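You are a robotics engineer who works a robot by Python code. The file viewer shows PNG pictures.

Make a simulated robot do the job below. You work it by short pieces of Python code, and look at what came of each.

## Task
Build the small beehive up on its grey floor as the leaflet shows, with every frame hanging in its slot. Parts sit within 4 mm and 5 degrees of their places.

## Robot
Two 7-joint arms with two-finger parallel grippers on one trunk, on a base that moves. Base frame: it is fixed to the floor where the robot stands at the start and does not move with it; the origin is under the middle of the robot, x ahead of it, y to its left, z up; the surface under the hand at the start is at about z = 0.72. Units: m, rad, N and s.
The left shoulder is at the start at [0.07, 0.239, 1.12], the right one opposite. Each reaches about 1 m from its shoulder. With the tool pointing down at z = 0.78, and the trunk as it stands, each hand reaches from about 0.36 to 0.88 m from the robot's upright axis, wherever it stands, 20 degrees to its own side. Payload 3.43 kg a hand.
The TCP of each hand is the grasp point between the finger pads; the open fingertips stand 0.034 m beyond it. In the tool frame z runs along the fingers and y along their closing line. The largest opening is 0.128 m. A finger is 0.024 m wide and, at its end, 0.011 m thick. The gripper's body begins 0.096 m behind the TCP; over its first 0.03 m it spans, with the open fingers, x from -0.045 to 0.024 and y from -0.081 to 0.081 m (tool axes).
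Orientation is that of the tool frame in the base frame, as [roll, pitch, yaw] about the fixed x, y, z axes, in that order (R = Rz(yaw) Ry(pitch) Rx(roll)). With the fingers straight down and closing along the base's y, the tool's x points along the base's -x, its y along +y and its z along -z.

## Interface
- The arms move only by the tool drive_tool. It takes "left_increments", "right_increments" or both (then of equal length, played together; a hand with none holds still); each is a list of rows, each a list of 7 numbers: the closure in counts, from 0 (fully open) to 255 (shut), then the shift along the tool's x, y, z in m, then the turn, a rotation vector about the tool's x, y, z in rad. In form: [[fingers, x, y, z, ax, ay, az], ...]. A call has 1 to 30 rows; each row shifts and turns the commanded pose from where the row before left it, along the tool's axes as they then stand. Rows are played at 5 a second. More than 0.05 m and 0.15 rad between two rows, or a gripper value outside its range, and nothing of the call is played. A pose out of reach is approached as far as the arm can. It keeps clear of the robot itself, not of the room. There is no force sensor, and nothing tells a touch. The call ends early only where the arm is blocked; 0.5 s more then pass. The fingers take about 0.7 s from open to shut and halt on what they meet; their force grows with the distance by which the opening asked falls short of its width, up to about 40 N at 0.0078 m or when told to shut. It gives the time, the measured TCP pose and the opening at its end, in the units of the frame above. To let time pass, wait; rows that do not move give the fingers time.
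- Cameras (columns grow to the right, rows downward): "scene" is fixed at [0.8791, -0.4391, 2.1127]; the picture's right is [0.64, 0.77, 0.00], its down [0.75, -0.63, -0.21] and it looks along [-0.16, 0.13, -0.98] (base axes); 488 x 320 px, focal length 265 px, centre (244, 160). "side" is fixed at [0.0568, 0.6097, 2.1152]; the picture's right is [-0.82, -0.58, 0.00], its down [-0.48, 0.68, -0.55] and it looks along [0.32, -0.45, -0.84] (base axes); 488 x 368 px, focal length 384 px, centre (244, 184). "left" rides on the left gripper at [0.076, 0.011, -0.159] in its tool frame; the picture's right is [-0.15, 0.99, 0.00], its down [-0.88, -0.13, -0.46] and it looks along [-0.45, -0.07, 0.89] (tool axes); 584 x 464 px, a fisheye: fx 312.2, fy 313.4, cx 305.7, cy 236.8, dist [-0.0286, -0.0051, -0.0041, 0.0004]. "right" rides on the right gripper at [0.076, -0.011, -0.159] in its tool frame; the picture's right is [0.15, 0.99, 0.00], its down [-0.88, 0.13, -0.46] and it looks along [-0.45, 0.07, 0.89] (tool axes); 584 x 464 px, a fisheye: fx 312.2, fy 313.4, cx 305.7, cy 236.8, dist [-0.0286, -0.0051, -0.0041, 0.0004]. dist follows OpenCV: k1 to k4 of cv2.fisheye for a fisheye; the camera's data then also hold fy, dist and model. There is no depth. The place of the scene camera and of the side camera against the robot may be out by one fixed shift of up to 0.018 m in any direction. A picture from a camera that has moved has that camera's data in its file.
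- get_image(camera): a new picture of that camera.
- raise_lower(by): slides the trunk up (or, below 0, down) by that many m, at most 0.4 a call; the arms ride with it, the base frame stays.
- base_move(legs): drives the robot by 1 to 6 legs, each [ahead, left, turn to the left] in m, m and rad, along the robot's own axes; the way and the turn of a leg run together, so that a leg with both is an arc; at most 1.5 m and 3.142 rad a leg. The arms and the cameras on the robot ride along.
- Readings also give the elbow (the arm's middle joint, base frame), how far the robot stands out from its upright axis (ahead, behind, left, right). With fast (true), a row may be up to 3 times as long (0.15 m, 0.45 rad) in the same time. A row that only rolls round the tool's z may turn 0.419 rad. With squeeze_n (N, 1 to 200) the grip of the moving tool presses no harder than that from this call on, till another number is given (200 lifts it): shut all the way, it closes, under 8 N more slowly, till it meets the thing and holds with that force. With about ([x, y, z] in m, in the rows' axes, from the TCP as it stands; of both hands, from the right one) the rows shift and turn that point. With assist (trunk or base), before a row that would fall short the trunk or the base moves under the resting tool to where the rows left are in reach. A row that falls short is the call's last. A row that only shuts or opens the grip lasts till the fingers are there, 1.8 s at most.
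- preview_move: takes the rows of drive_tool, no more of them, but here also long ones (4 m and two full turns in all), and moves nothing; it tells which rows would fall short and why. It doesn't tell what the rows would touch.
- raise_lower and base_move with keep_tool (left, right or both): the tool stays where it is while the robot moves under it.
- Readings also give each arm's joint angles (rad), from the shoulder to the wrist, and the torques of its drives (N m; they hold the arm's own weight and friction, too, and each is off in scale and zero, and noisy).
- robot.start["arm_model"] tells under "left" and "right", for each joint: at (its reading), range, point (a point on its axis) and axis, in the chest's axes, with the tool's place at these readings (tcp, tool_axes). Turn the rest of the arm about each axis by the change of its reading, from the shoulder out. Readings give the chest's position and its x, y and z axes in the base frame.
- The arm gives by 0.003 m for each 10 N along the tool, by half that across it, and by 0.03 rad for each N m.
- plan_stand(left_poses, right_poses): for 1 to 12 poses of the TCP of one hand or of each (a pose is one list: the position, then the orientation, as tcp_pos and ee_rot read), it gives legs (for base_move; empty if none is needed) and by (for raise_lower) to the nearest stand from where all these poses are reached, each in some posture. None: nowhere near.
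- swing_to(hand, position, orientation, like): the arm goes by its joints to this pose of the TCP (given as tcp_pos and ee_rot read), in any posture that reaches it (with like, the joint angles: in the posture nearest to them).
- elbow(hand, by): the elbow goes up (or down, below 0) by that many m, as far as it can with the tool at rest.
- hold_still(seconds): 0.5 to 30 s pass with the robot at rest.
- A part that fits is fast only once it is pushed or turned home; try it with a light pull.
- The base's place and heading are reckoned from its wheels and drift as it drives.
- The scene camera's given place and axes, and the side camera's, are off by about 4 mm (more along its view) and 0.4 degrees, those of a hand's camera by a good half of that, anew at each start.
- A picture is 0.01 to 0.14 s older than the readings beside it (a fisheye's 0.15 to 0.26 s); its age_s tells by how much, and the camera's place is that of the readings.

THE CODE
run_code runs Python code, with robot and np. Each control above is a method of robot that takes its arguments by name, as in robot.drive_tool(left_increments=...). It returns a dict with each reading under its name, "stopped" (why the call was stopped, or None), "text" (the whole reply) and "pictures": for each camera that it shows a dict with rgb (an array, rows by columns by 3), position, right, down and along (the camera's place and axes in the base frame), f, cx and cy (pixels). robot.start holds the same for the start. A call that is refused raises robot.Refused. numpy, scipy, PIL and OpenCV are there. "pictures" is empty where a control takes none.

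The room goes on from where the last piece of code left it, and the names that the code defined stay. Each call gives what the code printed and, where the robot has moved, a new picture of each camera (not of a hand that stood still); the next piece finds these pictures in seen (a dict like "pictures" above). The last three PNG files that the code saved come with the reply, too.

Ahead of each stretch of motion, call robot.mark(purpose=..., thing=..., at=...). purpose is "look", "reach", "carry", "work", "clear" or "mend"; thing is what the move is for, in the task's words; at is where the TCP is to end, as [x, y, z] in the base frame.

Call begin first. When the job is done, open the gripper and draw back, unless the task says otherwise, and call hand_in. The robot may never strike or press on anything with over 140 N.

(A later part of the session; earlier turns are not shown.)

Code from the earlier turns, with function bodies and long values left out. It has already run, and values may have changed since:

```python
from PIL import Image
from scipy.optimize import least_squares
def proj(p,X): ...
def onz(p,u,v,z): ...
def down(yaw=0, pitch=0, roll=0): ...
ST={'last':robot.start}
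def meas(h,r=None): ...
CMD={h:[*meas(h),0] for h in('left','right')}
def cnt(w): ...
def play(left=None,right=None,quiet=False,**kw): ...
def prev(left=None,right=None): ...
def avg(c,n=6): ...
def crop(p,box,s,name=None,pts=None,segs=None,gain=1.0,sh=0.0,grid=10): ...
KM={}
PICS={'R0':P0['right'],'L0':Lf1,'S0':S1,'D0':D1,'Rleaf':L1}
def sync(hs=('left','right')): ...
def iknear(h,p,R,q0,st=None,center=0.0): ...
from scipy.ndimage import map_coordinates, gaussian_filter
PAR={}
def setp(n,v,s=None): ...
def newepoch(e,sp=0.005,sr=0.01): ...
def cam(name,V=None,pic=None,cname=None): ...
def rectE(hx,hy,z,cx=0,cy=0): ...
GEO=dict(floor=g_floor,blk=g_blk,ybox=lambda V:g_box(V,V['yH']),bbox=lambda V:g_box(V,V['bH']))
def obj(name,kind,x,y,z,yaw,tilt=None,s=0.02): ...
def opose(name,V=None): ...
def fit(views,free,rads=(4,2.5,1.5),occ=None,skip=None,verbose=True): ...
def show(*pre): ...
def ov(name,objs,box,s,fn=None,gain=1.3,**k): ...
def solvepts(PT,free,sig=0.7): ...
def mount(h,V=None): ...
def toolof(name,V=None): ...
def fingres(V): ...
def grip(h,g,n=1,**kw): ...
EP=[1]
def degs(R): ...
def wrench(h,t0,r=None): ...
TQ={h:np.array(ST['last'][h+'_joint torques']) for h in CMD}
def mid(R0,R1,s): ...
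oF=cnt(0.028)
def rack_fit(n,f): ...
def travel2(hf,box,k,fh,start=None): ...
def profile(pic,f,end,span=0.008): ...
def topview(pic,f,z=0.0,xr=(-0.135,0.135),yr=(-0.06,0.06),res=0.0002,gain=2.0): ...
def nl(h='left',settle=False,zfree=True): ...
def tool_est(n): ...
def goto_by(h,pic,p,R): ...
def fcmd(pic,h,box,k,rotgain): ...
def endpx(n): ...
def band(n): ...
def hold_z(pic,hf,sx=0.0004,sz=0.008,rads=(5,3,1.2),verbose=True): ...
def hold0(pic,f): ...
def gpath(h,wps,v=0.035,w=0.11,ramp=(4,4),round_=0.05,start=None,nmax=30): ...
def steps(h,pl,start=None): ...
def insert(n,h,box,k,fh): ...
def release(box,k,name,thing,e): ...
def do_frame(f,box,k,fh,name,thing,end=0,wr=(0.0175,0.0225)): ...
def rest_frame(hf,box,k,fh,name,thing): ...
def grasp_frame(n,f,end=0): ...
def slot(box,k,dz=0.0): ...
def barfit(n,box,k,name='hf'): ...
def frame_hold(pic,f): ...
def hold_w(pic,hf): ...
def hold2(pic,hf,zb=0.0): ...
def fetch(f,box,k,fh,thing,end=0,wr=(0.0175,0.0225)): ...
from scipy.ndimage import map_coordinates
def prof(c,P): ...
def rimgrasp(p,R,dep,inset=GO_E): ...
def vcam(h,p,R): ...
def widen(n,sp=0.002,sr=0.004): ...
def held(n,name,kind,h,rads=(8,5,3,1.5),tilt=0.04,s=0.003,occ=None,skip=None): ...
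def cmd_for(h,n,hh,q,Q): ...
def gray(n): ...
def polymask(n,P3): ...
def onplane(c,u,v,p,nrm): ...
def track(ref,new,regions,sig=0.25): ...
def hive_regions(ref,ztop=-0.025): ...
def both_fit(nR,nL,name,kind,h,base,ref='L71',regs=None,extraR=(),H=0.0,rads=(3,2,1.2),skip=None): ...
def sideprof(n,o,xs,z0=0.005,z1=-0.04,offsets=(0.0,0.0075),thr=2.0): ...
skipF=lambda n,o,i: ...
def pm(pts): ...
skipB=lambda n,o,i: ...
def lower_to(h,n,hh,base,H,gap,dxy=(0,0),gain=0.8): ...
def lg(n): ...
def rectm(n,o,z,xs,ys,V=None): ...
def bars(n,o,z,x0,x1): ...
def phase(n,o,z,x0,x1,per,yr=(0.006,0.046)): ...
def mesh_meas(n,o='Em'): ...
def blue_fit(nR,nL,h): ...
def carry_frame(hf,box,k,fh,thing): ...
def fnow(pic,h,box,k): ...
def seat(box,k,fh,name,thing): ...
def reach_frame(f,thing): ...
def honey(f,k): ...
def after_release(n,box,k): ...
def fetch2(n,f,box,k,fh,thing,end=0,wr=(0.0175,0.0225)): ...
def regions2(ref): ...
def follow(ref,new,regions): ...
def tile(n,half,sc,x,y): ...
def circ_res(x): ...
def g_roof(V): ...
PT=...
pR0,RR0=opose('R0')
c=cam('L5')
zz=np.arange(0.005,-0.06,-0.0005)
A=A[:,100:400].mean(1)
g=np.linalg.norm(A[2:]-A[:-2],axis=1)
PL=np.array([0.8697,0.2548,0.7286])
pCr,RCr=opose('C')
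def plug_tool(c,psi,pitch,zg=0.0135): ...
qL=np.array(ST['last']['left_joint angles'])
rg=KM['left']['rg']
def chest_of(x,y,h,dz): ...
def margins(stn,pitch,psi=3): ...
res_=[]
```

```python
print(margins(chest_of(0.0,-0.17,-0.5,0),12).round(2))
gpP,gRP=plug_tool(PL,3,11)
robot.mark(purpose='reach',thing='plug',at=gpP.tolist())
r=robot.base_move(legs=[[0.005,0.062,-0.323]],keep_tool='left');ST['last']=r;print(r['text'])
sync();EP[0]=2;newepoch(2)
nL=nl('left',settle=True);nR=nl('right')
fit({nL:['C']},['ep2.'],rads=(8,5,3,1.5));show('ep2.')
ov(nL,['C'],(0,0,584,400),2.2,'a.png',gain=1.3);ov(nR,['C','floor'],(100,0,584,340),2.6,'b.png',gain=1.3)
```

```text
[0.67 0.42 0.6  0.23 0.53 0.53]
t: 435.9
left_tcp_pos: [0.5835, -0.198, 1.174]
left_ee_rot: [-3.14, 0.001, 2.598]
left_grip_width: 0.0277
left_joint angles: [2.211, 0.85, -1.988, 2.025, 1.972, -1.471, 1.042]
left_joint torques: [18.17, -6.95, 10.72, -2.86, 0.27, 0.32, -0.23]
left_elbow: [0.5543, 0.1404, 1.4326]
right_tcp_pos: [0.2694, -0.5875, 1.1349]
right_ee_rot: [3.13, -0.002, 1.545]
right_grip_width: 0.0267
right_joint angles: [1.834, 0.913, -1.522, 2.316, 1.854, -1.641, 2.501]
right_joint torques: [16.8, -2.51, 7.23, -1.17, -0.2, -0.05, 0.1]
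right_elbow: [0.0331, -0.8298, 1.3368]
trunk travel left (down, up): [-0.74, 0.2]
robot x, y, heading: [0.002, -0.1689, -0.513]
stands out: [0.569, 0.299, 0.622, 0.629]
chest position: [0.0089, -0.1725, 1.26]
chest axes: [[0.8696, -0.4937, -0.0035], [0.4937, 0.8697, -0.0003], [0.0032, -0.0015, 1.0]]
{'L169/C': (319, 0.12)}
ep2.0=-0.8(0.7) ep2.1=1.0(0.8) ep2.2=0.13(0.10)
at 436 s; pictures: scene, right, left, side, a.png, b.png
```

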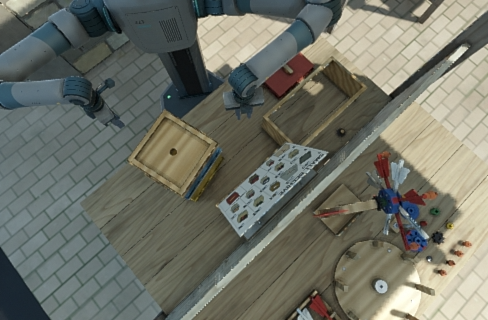

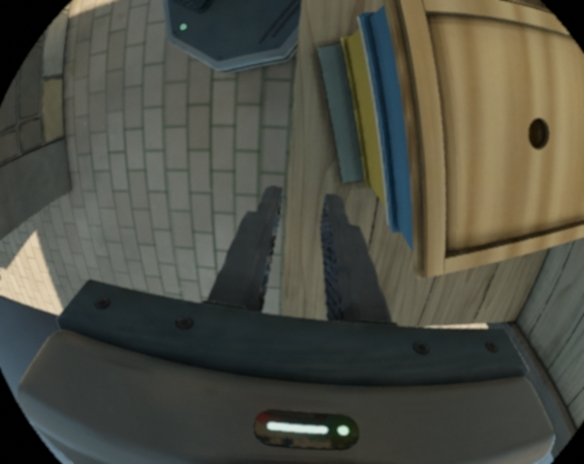

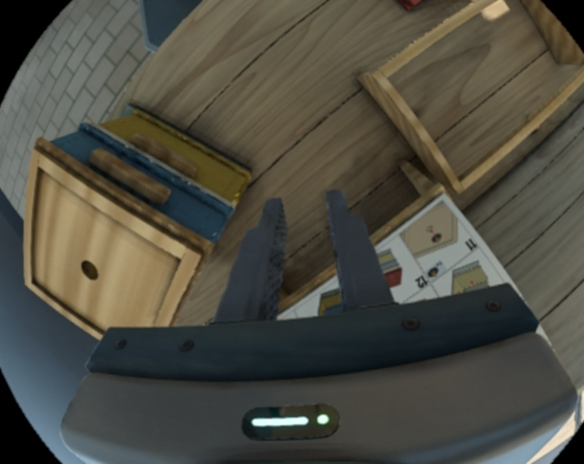

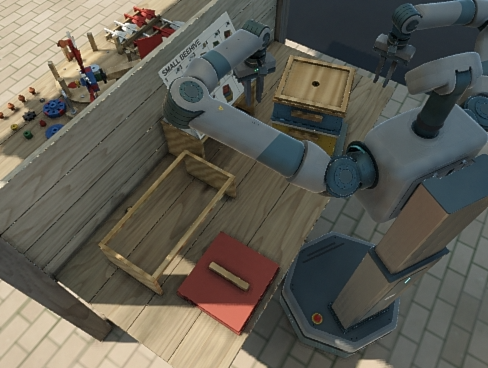

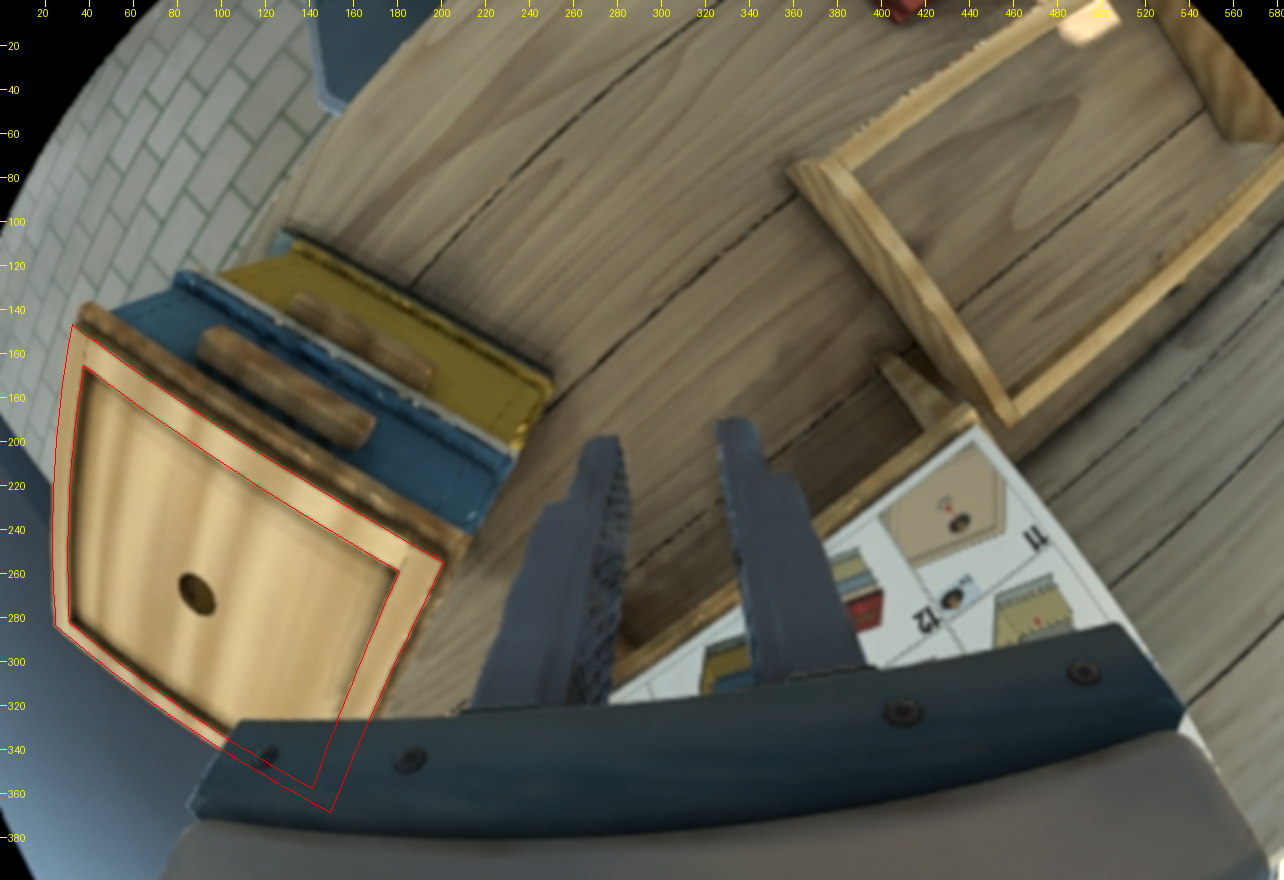

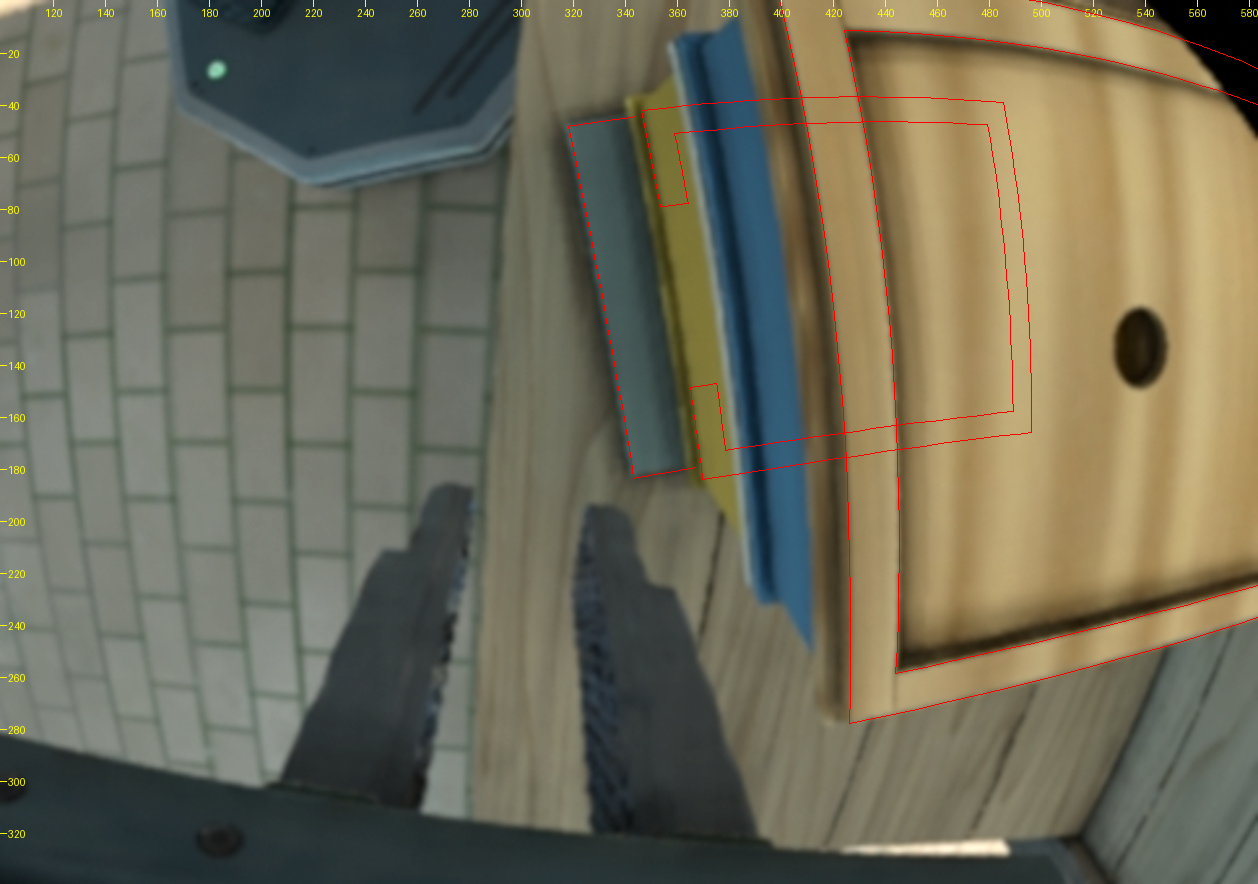

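```python
print(oF, TQ.keys())
from PIL import Image
for c in ('scene','side','left'):
    p=avg(c,4)
    Image.fromarray(p['rgb']).resize((p['rgb'].shape[1]*2,p['rgb'].shape[0]*2),Image.BICUBIC).save(f'/tmp/now_{c}.png')
print(ST['last']['text'])
```

```text
199.21875 dict_keys(['left', 'right'])
t: 436.4
left_tcp_pos: [0.5833, -0.1984, 1.1741]
left_ee_rot: [-3.14, 0.001, 2.598]
left_grip_width: 0.0277
left_joint angles: [2.211, 0.848, -1.986, 2.025, 1.974, -1.471, 1.042]
left_joint torques: [17.73, -7.39, 10.16, -3.29, 0.21, 0.3, -0.31]
left_elbow: [0.5543, 0.1404, 1.4326]
right_tcp_pos: [0.2694, -0.5877, 1.1348]
right_ee_rot: [3.13, -0.002, 1.545]
right_grip_width: 0.0267
right_joint angles: [1.834, 0.913, -1.522, 2.316, 1.854, -1.641, 2.501]
right_joint torques: [16.87, -2.21, 6.95, -1.65, -0.21, 0.01, 0.06]
right_elbow: [0.0331, -0.8298, 1.3368]
trunk travel left (down, up): [-0.74, 0.2]
robot x, y, heading: [0.002, -0.1689, -0.513]
stands out: [0.569, 0.299, 0.621, 0.629]
chest position: [0.0087, -0.1729, 1.26]
chest axes: [[0.8698, -0.4934, -0.0036], [0.4934, 0.8698, 0.0], [0.0031, -0.0017, 1.0]]
at 436 s; pictures: now_scene.png, now_side.png, now_left.png
```

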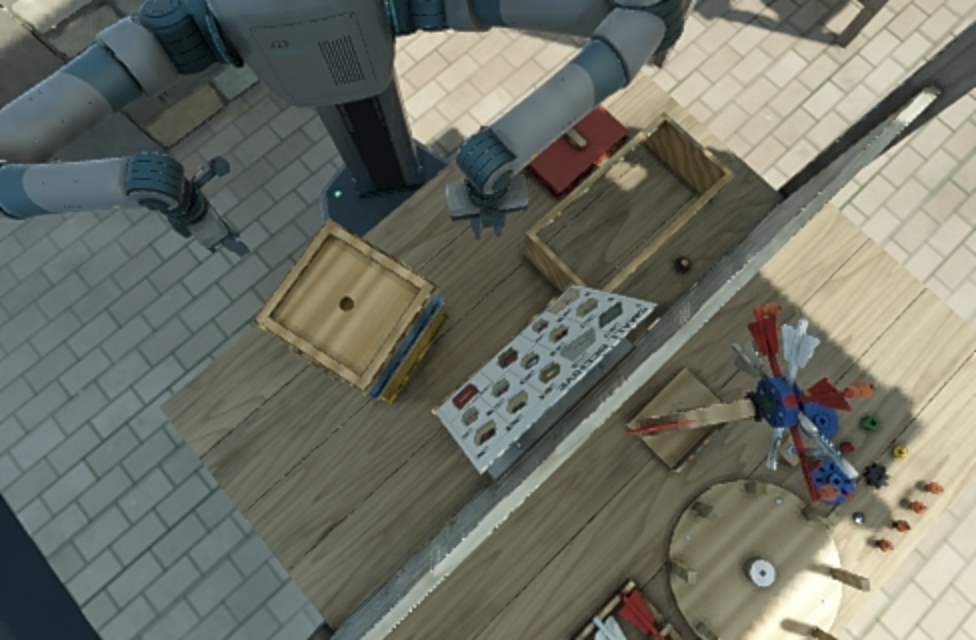

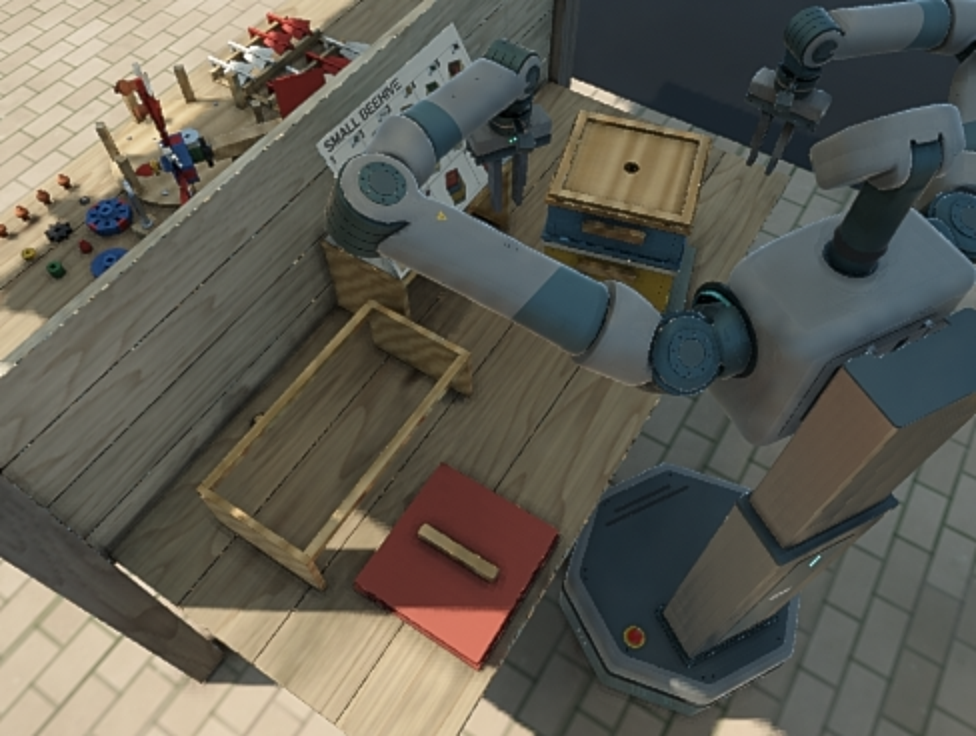

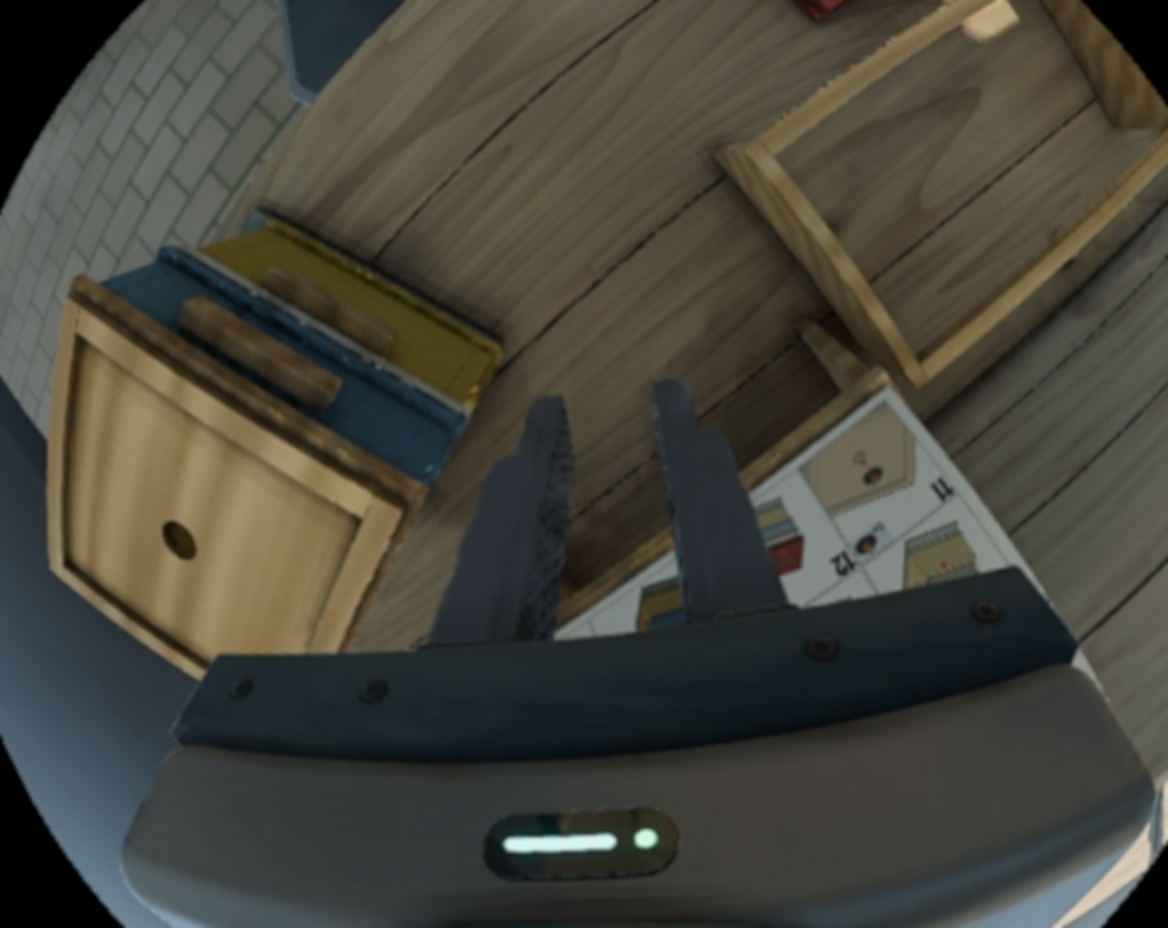

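```python
gpP,gRP=plug_tool(PL,3,11)
print(gpP)
oP=cnt(0.046)
wps=[(np.array([0.67,0.01,1.125]),mid(CMD['left'][1],gRP,0.55),oP),(gpP+[-0.012,-0.004,0.235],gRP,oP),(gpP+[0,0,0.115],gRP,oP)]
plA=gpath('left',wps,v=0.04,w=0.11,ramp=(4,5),round_=0.07)
print(steps('left',plA))
for p,R,g in plA: print(p.round(3))
prev(left=plA)
q=ST['last']['left_joint angles']
for p,R,g in plA[::3]+[(gpP,gRP,0)]:
    q,e=iknear('left',p,R,q);print(np.round(q,2),np.round(e,4))
print([j['range'] for j in robot.start['arm_model']['left']['joints']] if 'joints' in robot.start['arm_model']['left'] else robot.start['arm_model']['left'].keys())
```

```text
[0.8652 0.2546 0.7652]
(22, np.float64(0.0388), np.float64(0.058))
[ 0.584 -0.196  1.174]
[ 0.589 -0.185  1.171]
[ 0.599 -0.161  1.165]
[ 0.613 -0.128  1.158]
[ 0.627 -0.093  1.149]
[ 0.642 -0.058  1.141]
[ 0.656 -0.023  1.133]
[0.673 0.01  1.122]
[0.693 0.04  1.109]
[0.715 0.069 1.095]
[0.736 0.097 1.08 ]
[0.758 0.126 1.065]
[0.78  0.154 1.05 ]
[0.801 0.183 1.035]
[0.823 0.211 1.021]
[0.842 0.236 1.002]
[0.854 0.249 0.974]
[0.859 0.253 0.939]
[0.862 0.254 0.909]
[0.864 0.254 0.89 ]
[0.865 0.255 0.881]
[0.865 0.255 0.88 ]
every row is in reach
[ 2.2   0.84 -1.99  2.01  1.97 -1.47  1.03] 0.0
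[ 2.23  1.01 -2.05  2.05  1.88 -1.5   1.03] 0.0
[ 2.27  1.25 -2.12  2.03  1.73 -1.56  0.97] 0.0
[ 2.26  1.41 -2.17  1.88  1.6  -1.54  0.81] 0.0
[ 2.19  1.45 -2.22  1.62  1.54 -1.42  0.61] 0.0
[ 2.06  1.39 -2.27  1.27  1.64 -1.22  0.41] 0.0
[ 1.8   1.29 -2.32  1.09  1.83 -0.96  0.3 ] 0.0
[ 1.71  1.26 -2.32  1.04  1.9  -0.89  0.26] 0.0
[ 1.33  1.11 -2.23  0.79  2.18 -0.71  0.08] 0.0
dict_keys(['at', 'range', 'point', 'axis', 'slides', 'tcp', 'tool_axes'])
at 436 s; pictures: scene, side
```

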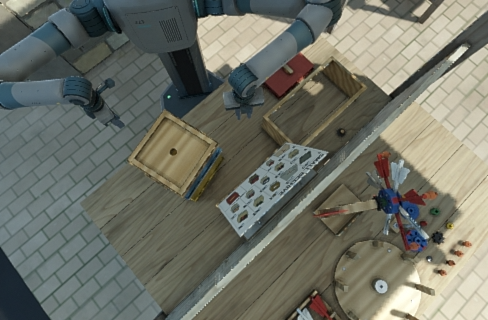

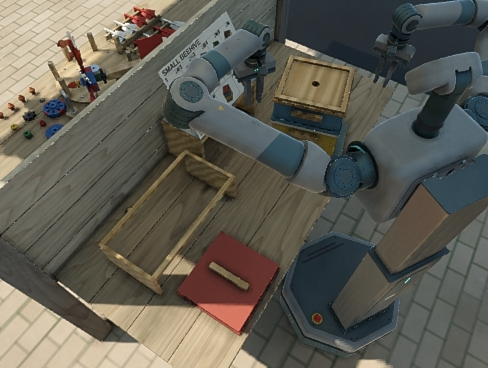

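```python
robot.mark(purpose='reach',thing='plug',at=[float(x) for x in gpP])
r=play(left=plA)
nP1=nl('left');print(nP1)
def circ(c,r,z=None,n=24,col='cyan'):
    P=[np.array([c[0]+r*np.cos(a),c[1]+r*np.sin(a),c[2] if z is None else z]) for a in np.linspace(0,2*np.pi,n+1)]
    return [(P[i],P[i+1],col) for i in range(n)]
c=cam(nP1);uv=proj(c,PL[None])[0];print(uv)
b=(int(uv[0])-50,int(uv[1])-45,int(uv[0])+50,int(uv[1])+45)
crop(c,b,9,'/tmp/a.png',gain=2.2)
crop(c,b,9,'/tmp/b.png',gain=2.2,segs=circ(PL,0.0225)+circ(PL,0.009,0.749,col='red'))
```

```text
left p [0.8643 0.254  0.8804] err mm [-0.9 -0.6  0.2] rot err deg [-0.15 -0.01 -0.07] w 0.0463 q [1.58, 1.309, -2.075, 1.068, 1.768, -0.953, 0.3] tq [14.07, -0.17, 9.31, -2.13, 0.1, 0.42, -0.27]
right p [ 0.2717 -0.5849  1.1347] err mm [ 2.3  2.6 -0.2] rot err deg [0. 0. 0.] w 0.0267 q [1.831, 0.915, -1.524, 2.316, 1.85, -1.639, 2.499] tq [16.63, -2.1, 6.88, -1.28, -0.19, 0.0, 0.06]
t 441.9 stopped None chest [0.0093, -0.1704, 1.2606] base [0.002, -0.1689, -0.513]
L171
[299.5914 148.2964]
at 442 s; pictures: scene, left, side, a.png, b.png
```

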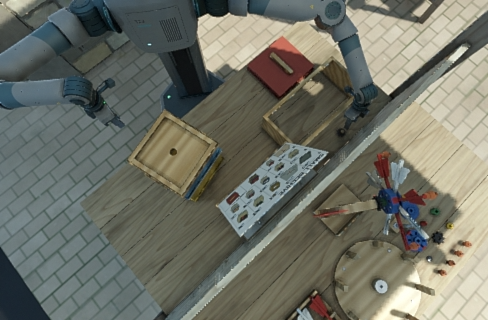

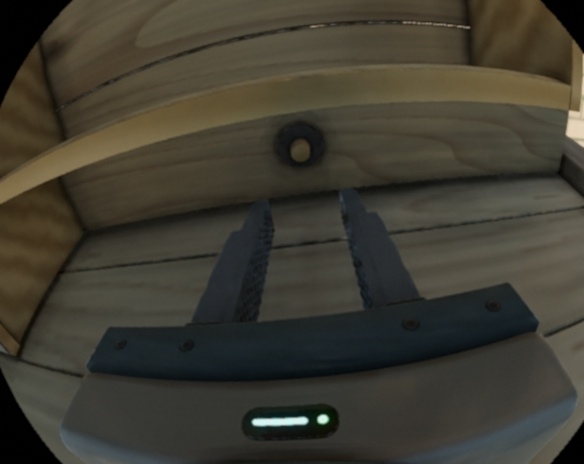

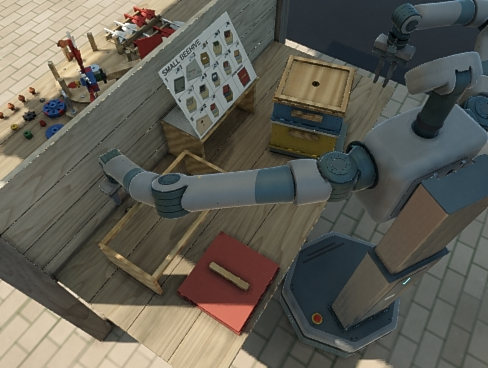

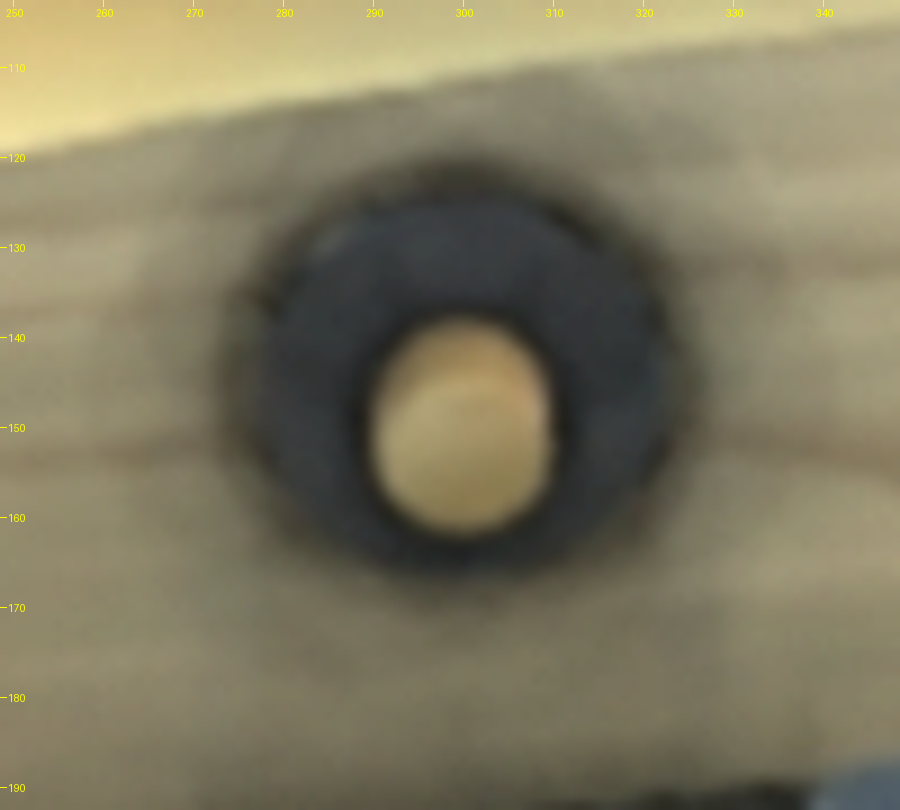

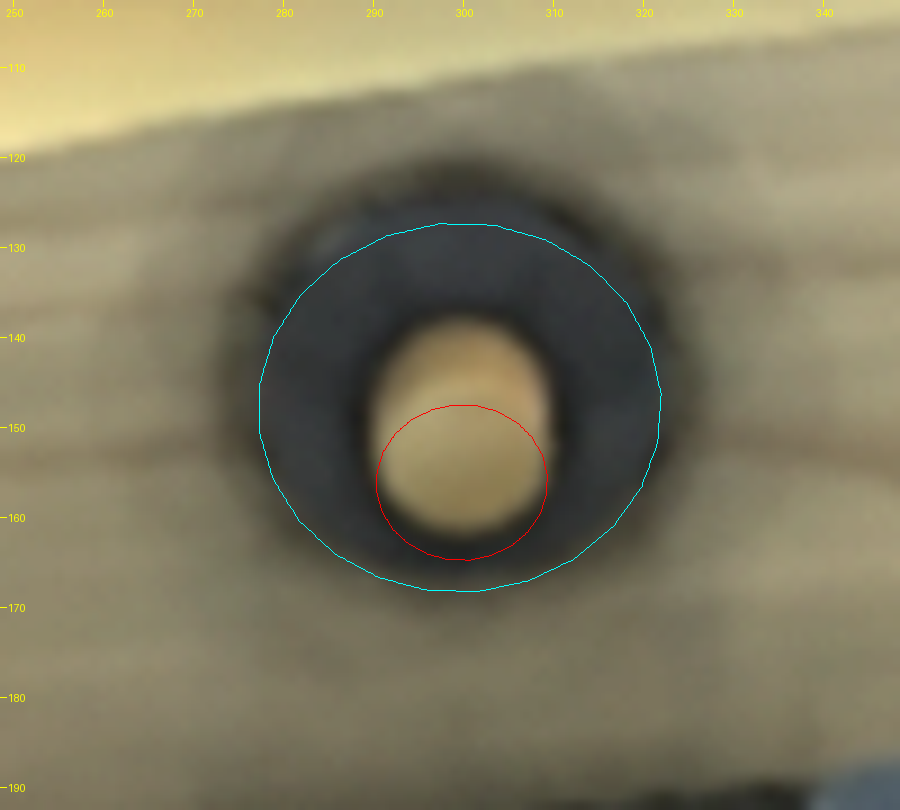

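```python
def circ_edges(n,c3,r,ang,rad=3.0,sign=0,nrm=(0,0,1)):
    c=cam(n);G=PICS[n]['g'];nr=np.array(nrm,float);e1=np.array([1,0,0.])-nr*nr[0];e1/=np.linalg.norm(e1);e2=np.cross(nr,e1)
    a=np.radians(ang);D=np.cos(a)[:,None]*e1+np.sin(a)[:,None]*e2
    uv=proj(c,c3+r*D);T=np.cross(nr,D);d=proj(c,c3+r*D+1e-4*T)-uv;d/=np.linalg.norm(d,axis=1)[:,None];nn=np.c_[-d[:,1],d[:,0]]
    out=proj(c,c3+(r+1e-4)*D)-uv;nn*=np.sign((nn*out).sum(1))[:,None]
    s=np.arange(-rad-0.75,rad+0.76,0.25);Q=uv[:,None]+s[None,:,None]*nn[:,None]
    I=np.stack([map_coordinates(G[...,k],[Q[...,1],Q[...,0]],order=1,mode='nearest') for k in range(3)],-1)
    dI=I[:,4:]-I[:,:-4];g=np.linalg.norm(dI,axis=2) if sign==0 else sign*dI.sum(2)
    g=gaussian_filter(g,(0.6,1.0),mode='nearest');s2=s[2:-2];k=np.clip(g.argmax(1),1,len(s2)-2);ii=np.arange(len(k))
    a_,b_,c_=g[ii,k-1],g[ii,k],g[ii,k+1];off=s2[k]+np.clip(0.125*(a_-c_)/np.minimum(a_-2*b_+c_,-1e-6),-0.3,0.3)
    return uv+off[:,None]*nn
def circ_fit(n,c3,r,ang,rads=(4,2),sign=0,fixr=False):
    c3=np.array(c3,float)
    for rad in rads:
        U=circ_edges(n,c3,r,ang,rad,sign);X=np.array([onz(cam(n),u,v,c3[2]) for u,v in U])
        f=lambda x:np.r_[(np.linalg.norm(X[:,:2]-x[:2],axis=1)-x[2])*1e3,(x[2]-r)*(1e5 if fixr else 1)]
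        s=least_squares(f,[*c3[:2],r],loss='soft_l1',f_scale=0.3,x_scale=1e-3);c3[:2]=s.x[:2];r=s.x[2]
    return c3,r,float(np.median(np.abs(s.fun[:-1]))),U
kt=circ_fit(nP1,[0.868,0.2548,0.747],0.009,np.arange(-90,91,10.),sign=-1);print('knob top',kt[:3])
kb=circ_fit(nP1,[0.868,0.2548,0.7286],0.009,np.arange(100,261,10.),sign=-1);print('knob base',kb[:3])
dk=circ_fit(nP1,[0.868,0.2548,0.7286],0.0225,np.arange(-100,101,10.),sign=1);print('disc',dk[:3])
crop(cam(nP1),b,9,'/tmp/a.png',gain=2.2,pts=list(kt[3])+list(kb[3])+list(dk[3]))
print(cam(nP1)['position'])
for v in (74,92,111):print(onz(cam(nP1),300,v,0.872))
print(onz(cam(nP1),305,192,0.72))
crop(cam(nP1),(200,40,400,240),4.5,'/tmp/b.png',gain=1.6)
print(gpP+gRP@mount('left')[0])
```

```text
knob top (array([0.867 , 0.2553, 0.747 ]), np.float64(0.00900727537114842), 0.03655942804892988)
knob base (array([0.8681, 0.2553, 0.7286]), np.float64(0.008902989407893929), 0.0799227716947893)
disc (array([0.8647, 0.2552, 0.7286]), np.float64(0.02716320242464887), 1.103379846894858)
[0.7527 0.2633 1.0223]
[0.7738 0.2629 0.872 ]
[0.7829 0.262  0.872 ]
[0.7926 0.2611 0.872 ]
[0.9259 0.2553 0.72  ]
[0.7571 0.2604 0.9078]
at 442 s; pictures: a.png, b.png
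```

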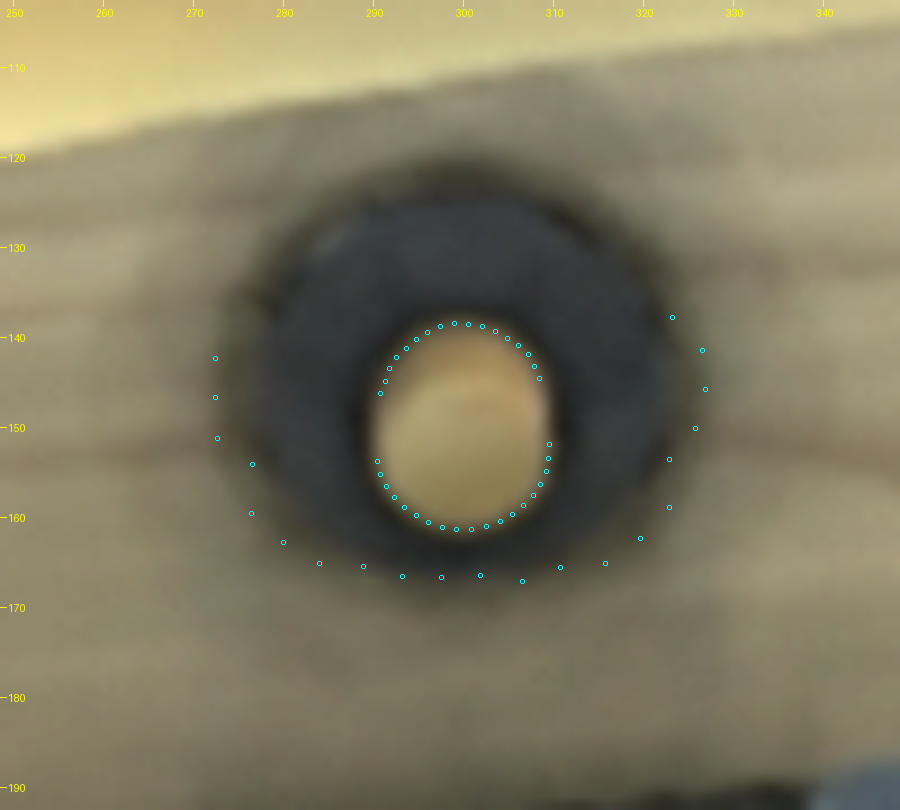

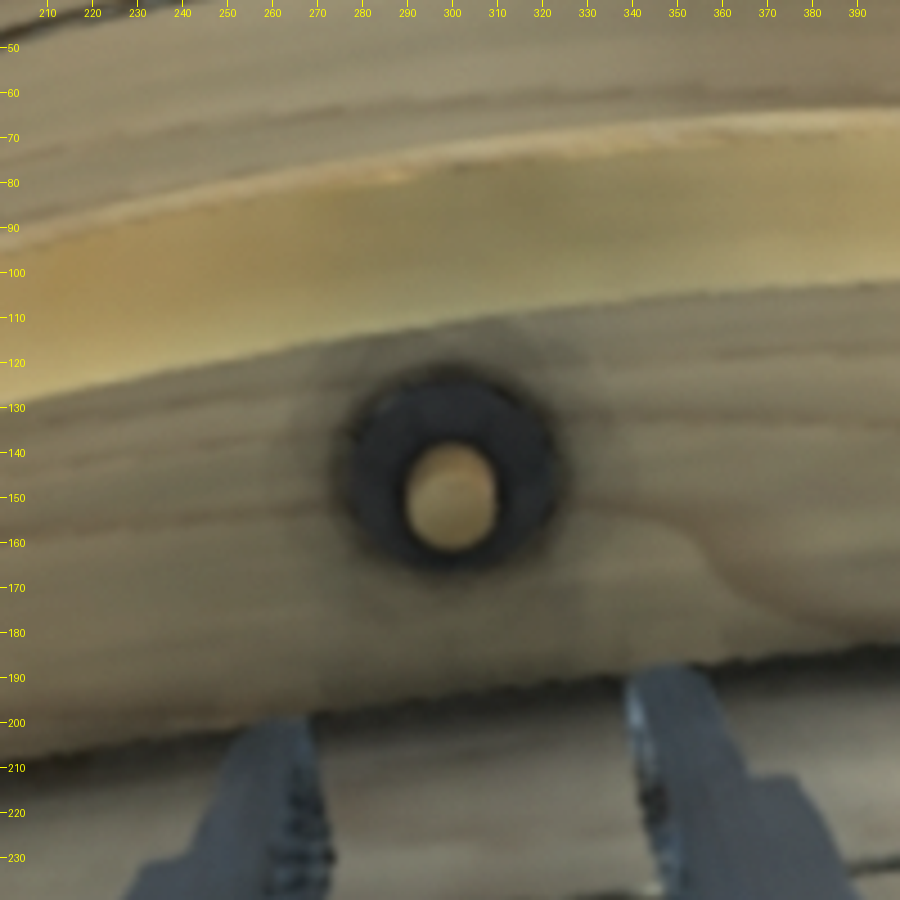

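```python
PLn=np.array([0.8681,0.2553,0.7286])
gp2,gR2=plug_tool(PLn,3,11)
tp,tR=goto_by('left',nP1,gp2,gR2)
print(tp,degs(gR2.T@tR))
tp[2]=gp2[2]
pl=gpath('left',[(tp+[0,0,0.022],gR2,oP)],v=0.028,ramp=(3,4))
print(steps('left',pl))
r=play(left=pl)
nP2=nl('left',settle=True);print(nP2,meas('left')[0],CMD['left'][0])
TQ['left']=np.array(ST['last']['left_joint torques'])
c=cam(nP2);uv=proj(c,PLn[None])[0];print(uv)
b=(int(uv[0])-60,int(uv[1])-50,int(uv[0])+60,int(uv[1])+55)
crop(c,b,8,'/tmp/a.png',gain=2.2)
crop(c,b,8,'/tmp/b.png',gain=2.2,segs=circ(PLn,0.0225)+circ(PLn,0.009,0.7445,col='red')+circ(PLn,0.009,col='red'))
```

```text
[0.868  0.2522 0.7651] [-0.05  0.01  0.15]
(7, np.float64(0.0253), np.float64(0.0))
left p [0.8664 0.2498 0.7881] err mm [-1.6 -2.4  0.9] rot err deg [-0.26  0.1  -0.09] w 0.0463 q [1.304, 1.185, -2.014, 0.881, 1.936, -0.792, 0.19] tq [14.49, 7.02, 7.48, -3.37, 0.24, 0.55, -0.38]
right p [ 0.2716 -0.5849  1.1348] err mm [ 2.2  2.6 -0.1] rot err deg [0. 0. 0.] w 0.0267 q [1.833, 0.915, -1.524, 2.318, 1.85, -1.639, 2.501] tq [16.64, -2.38, 7.06, -1.66, -0.21, -0.01, 0.07]
t 443.6 stopped None chest [0.0094, -0.1705, 1.2606] base [0.002, -0.1689, -0.513]
L172 [0.8665 0.2498 0.7878] [0.868  0.2522 0.7872]
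[308.3931 185.0327]
at 444 s; pictures: scene, left, side, a.png, b.png
```

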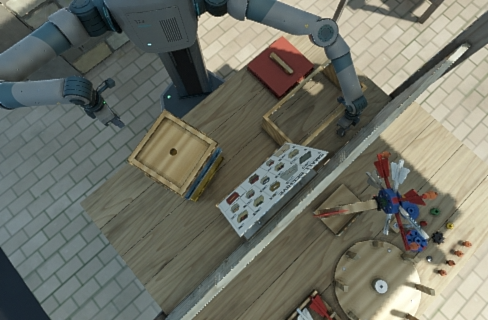

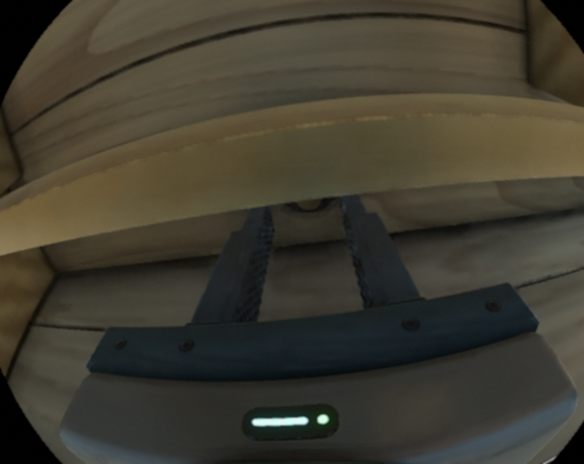

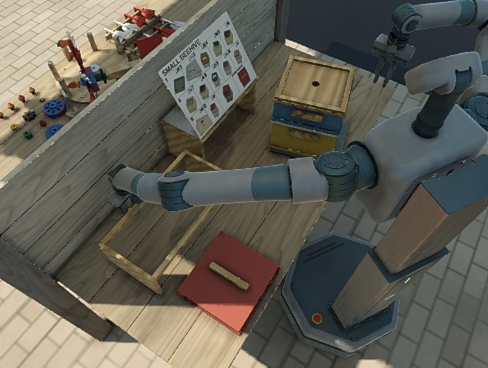

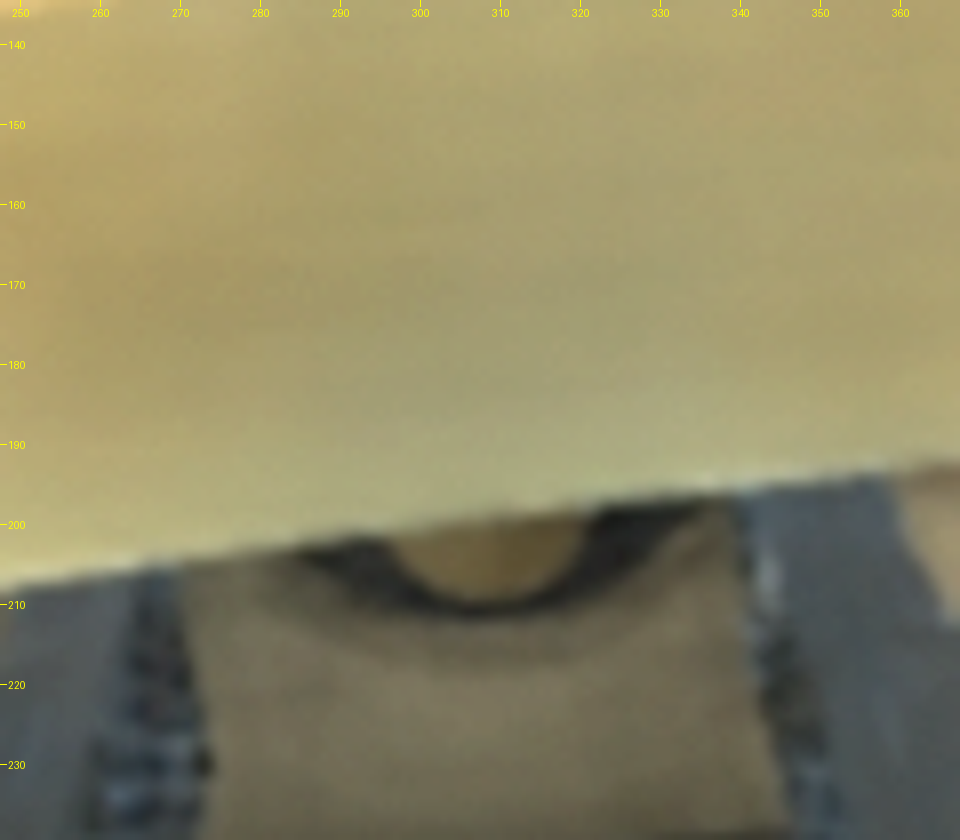

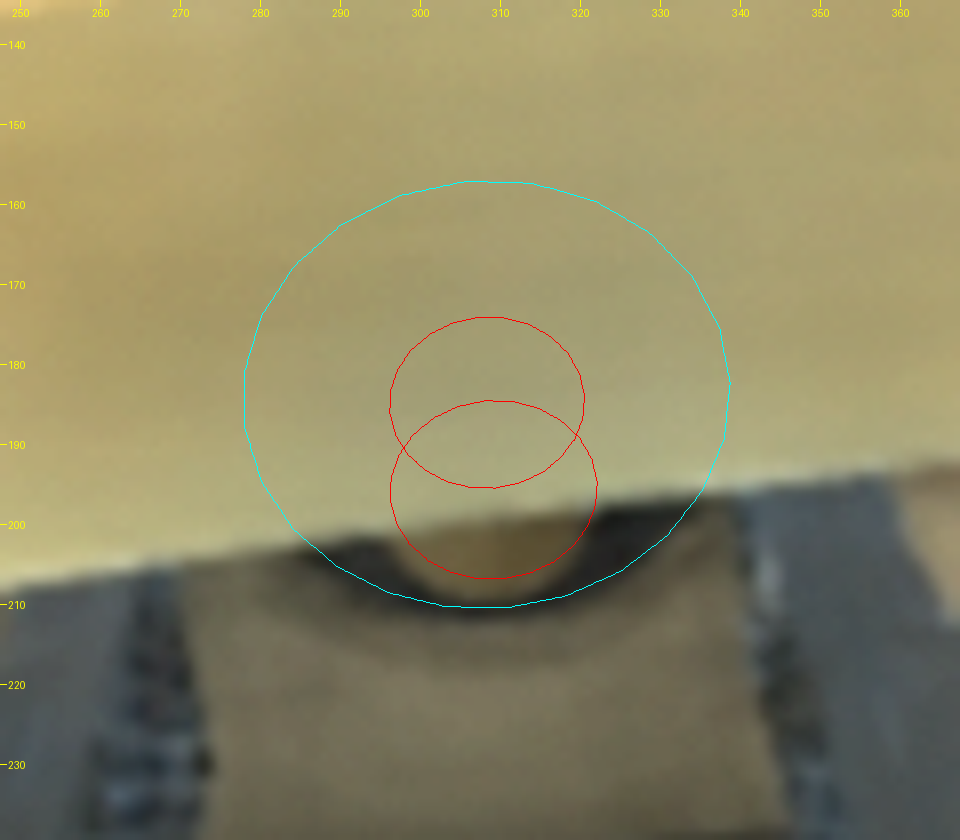

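```python
kt2=circ_fit(nP2,[0.869,0.2553,0.747],0.009,np.arange(-55,56,10.),sign=-1,fixr=True);print(kt2[:3])
print(toolof(nP2)[0],degs(gR2.T@toolof(nP2)[1]))
PL2=np.array([kt2[0][0],kt2[0][1],0.7286])
gp3,gR3=plug_tool(PL2,3,11)
tp,tR=goto_by('left',nP2,gp3,gR3);print(gp3,tp,degs(gR3.T@tR))
tp[2]=max(tp[2],gp3[2])+0.0003
o2=cnt(0.034)
pl=gpath('left',[(tp,gR3,o2)],v=0.010,ramp=(2,3))
print(steps('left',pl))
r=play(left=pl)
print('wrench',wrench('left',TQ['left']))
r=grip('left',255,1,squeeze_n=25)
print('wrench',wrench('left',TQ['left']))
```

```text
(array([0.8686, 0.2546, 0.747 ]), np.float64(0.00899998418516965), 0.05155670068725856)
[0.8659 0.2517 0.7885] [-0.01  0.04 -0.14]
[0.8641 0.2544 0.7652] [0.8662 0.2548 0.7639] [ 0.01 -0.04  0.14]
(5, np.float64(0.008), np.float64(0.0))
left p [0.8653 0.2534 0.7647] err mm [-0.9 -1.4 -0.8] rot err deg [-0.26  0.1  -0.09] w 0.0339 q [1.265, 1.148, -2.054, 0.822, 2.03, -0.75, 0.131] tq [15.54, 8.18, 6.67, -3.41, 0.14, 0.62, -0.27]
right p [ 0.2716 -0.5849  1.1348] err mm [ 2.2  2.6 -0.1] rot err deg [0. 0. 0.] w 0.0267 q [1.834, 0.913, -1.522, 2.316, 1.854, -1.641, 2.499] tq [16.71, -2.44, 6.88, -1.71, -0.22, -0.02, 0.06]
t 445.5 stopped None chest [0.0103, -0.1722, 1.2604] base [0.002, -0.1689, -0.513]
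wrench [-2.93 -1.95  1.5   0.43 -0.55  0.05]
left p [0.8658 0.2529 0.7649] err mm [-0.4 -1.9 -0.6] rot err deg [-0.1   0.22 -0.12] w 0.0162 q [1.267, 1.148, -2.056, 0.824, 2.023, -0.752, 0.136] tq [15.4, 8.95, 6.45, -3.4, 0.18, 0.6, -0.28]
right p [ 0.2718 -0.5849  1.1347] err mm [ 2.4  2.6 -0.2] rot err deg [0. 0. 0.] w 0.0267 q [1.834, 0.913, -1.522, 2.316, 1.854, -1.641, 2.499] tq [16.67, -2.03, 6.98, -1.0, -0.21, 0.01, 0.06]
t 446.6 stopped None chest [0.0105, -0.1722, 1.2604] base [0.002, -0.1689, -0.513]
wrench [-0.75 -2.35  0.74  0.59 -0.11  0.09]
at 447 s; pictures: scene, left, side
```

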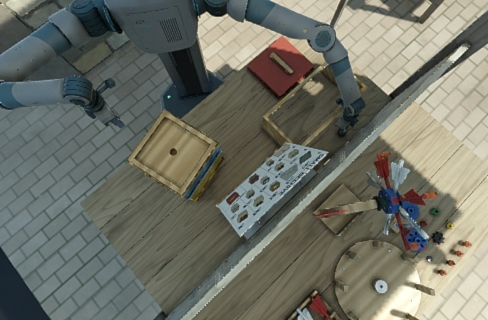

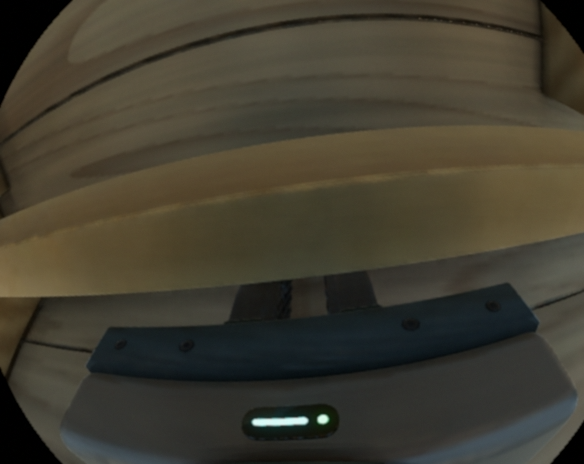

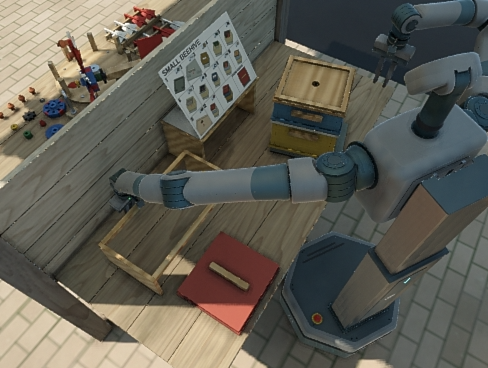

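```python
pCr,RCr=opose('C');print(pCr)
hole0=pCr-RCr[:,2]*0.010
seatP=hole0+[0,0,0.0036]
hpP,hRP=plug_tool(seatP,-50,11);print(hpP)
robot.mark(purpose='carry',thing='plug',at=[float(x) for x in hpP])
p0,R0_,_=CMD['left']
pl=gpath('left',[(p0+[-0.004,0,0.20],R0_,255),(p0+[-0.05,-0.05,0.275],down(0,11),255)],v=0.024,ramp=(5,4),round_=0.04)
print(steps('left',pl))
r=play(left=pl)
nP3=nl('left');print(nP3)
crop(cam(nP3),(245,145,365,255),8,'/tmp/a.png',gain=1.8)
```

```text
[ 0.4873 -0.495   1.0635]
[ 0.4844 -0.4916  1.0937]
(18, np.float64(0.0223), np.float64(0.012))
left p [0.8149 0.2032 1.0403] err mm [-1.3 -1.6 -0.2] rot err deg [-0.09 -0.    0.07] w 0.0162 q [1.892, 1.478, -1.89, 1.466, 1.506, -1.401, 0.508] tq [11.08, -8.14, 11.86, -0.73, 0.14, 0.51, -0.3]
right p [ 0.2718 -0.5849  1.1347] err mm [ 2.4  2.6 -0.2] rot err deg [0. 0. 0.] w 0.0267 q [1.834, 0.913, -1.524, 2.314, 1.852, -1.641, 2.499] tq [16.66, -2.05, 7.05, -1.29, -0.19, 0.01, 0.06]
t 450.5 stopped None chest [0.01, -0.172, 1.2608] base [0.002, -0.1689, -0.513]
L173
at 451 s; pictures: scene, left, side, a.png
```

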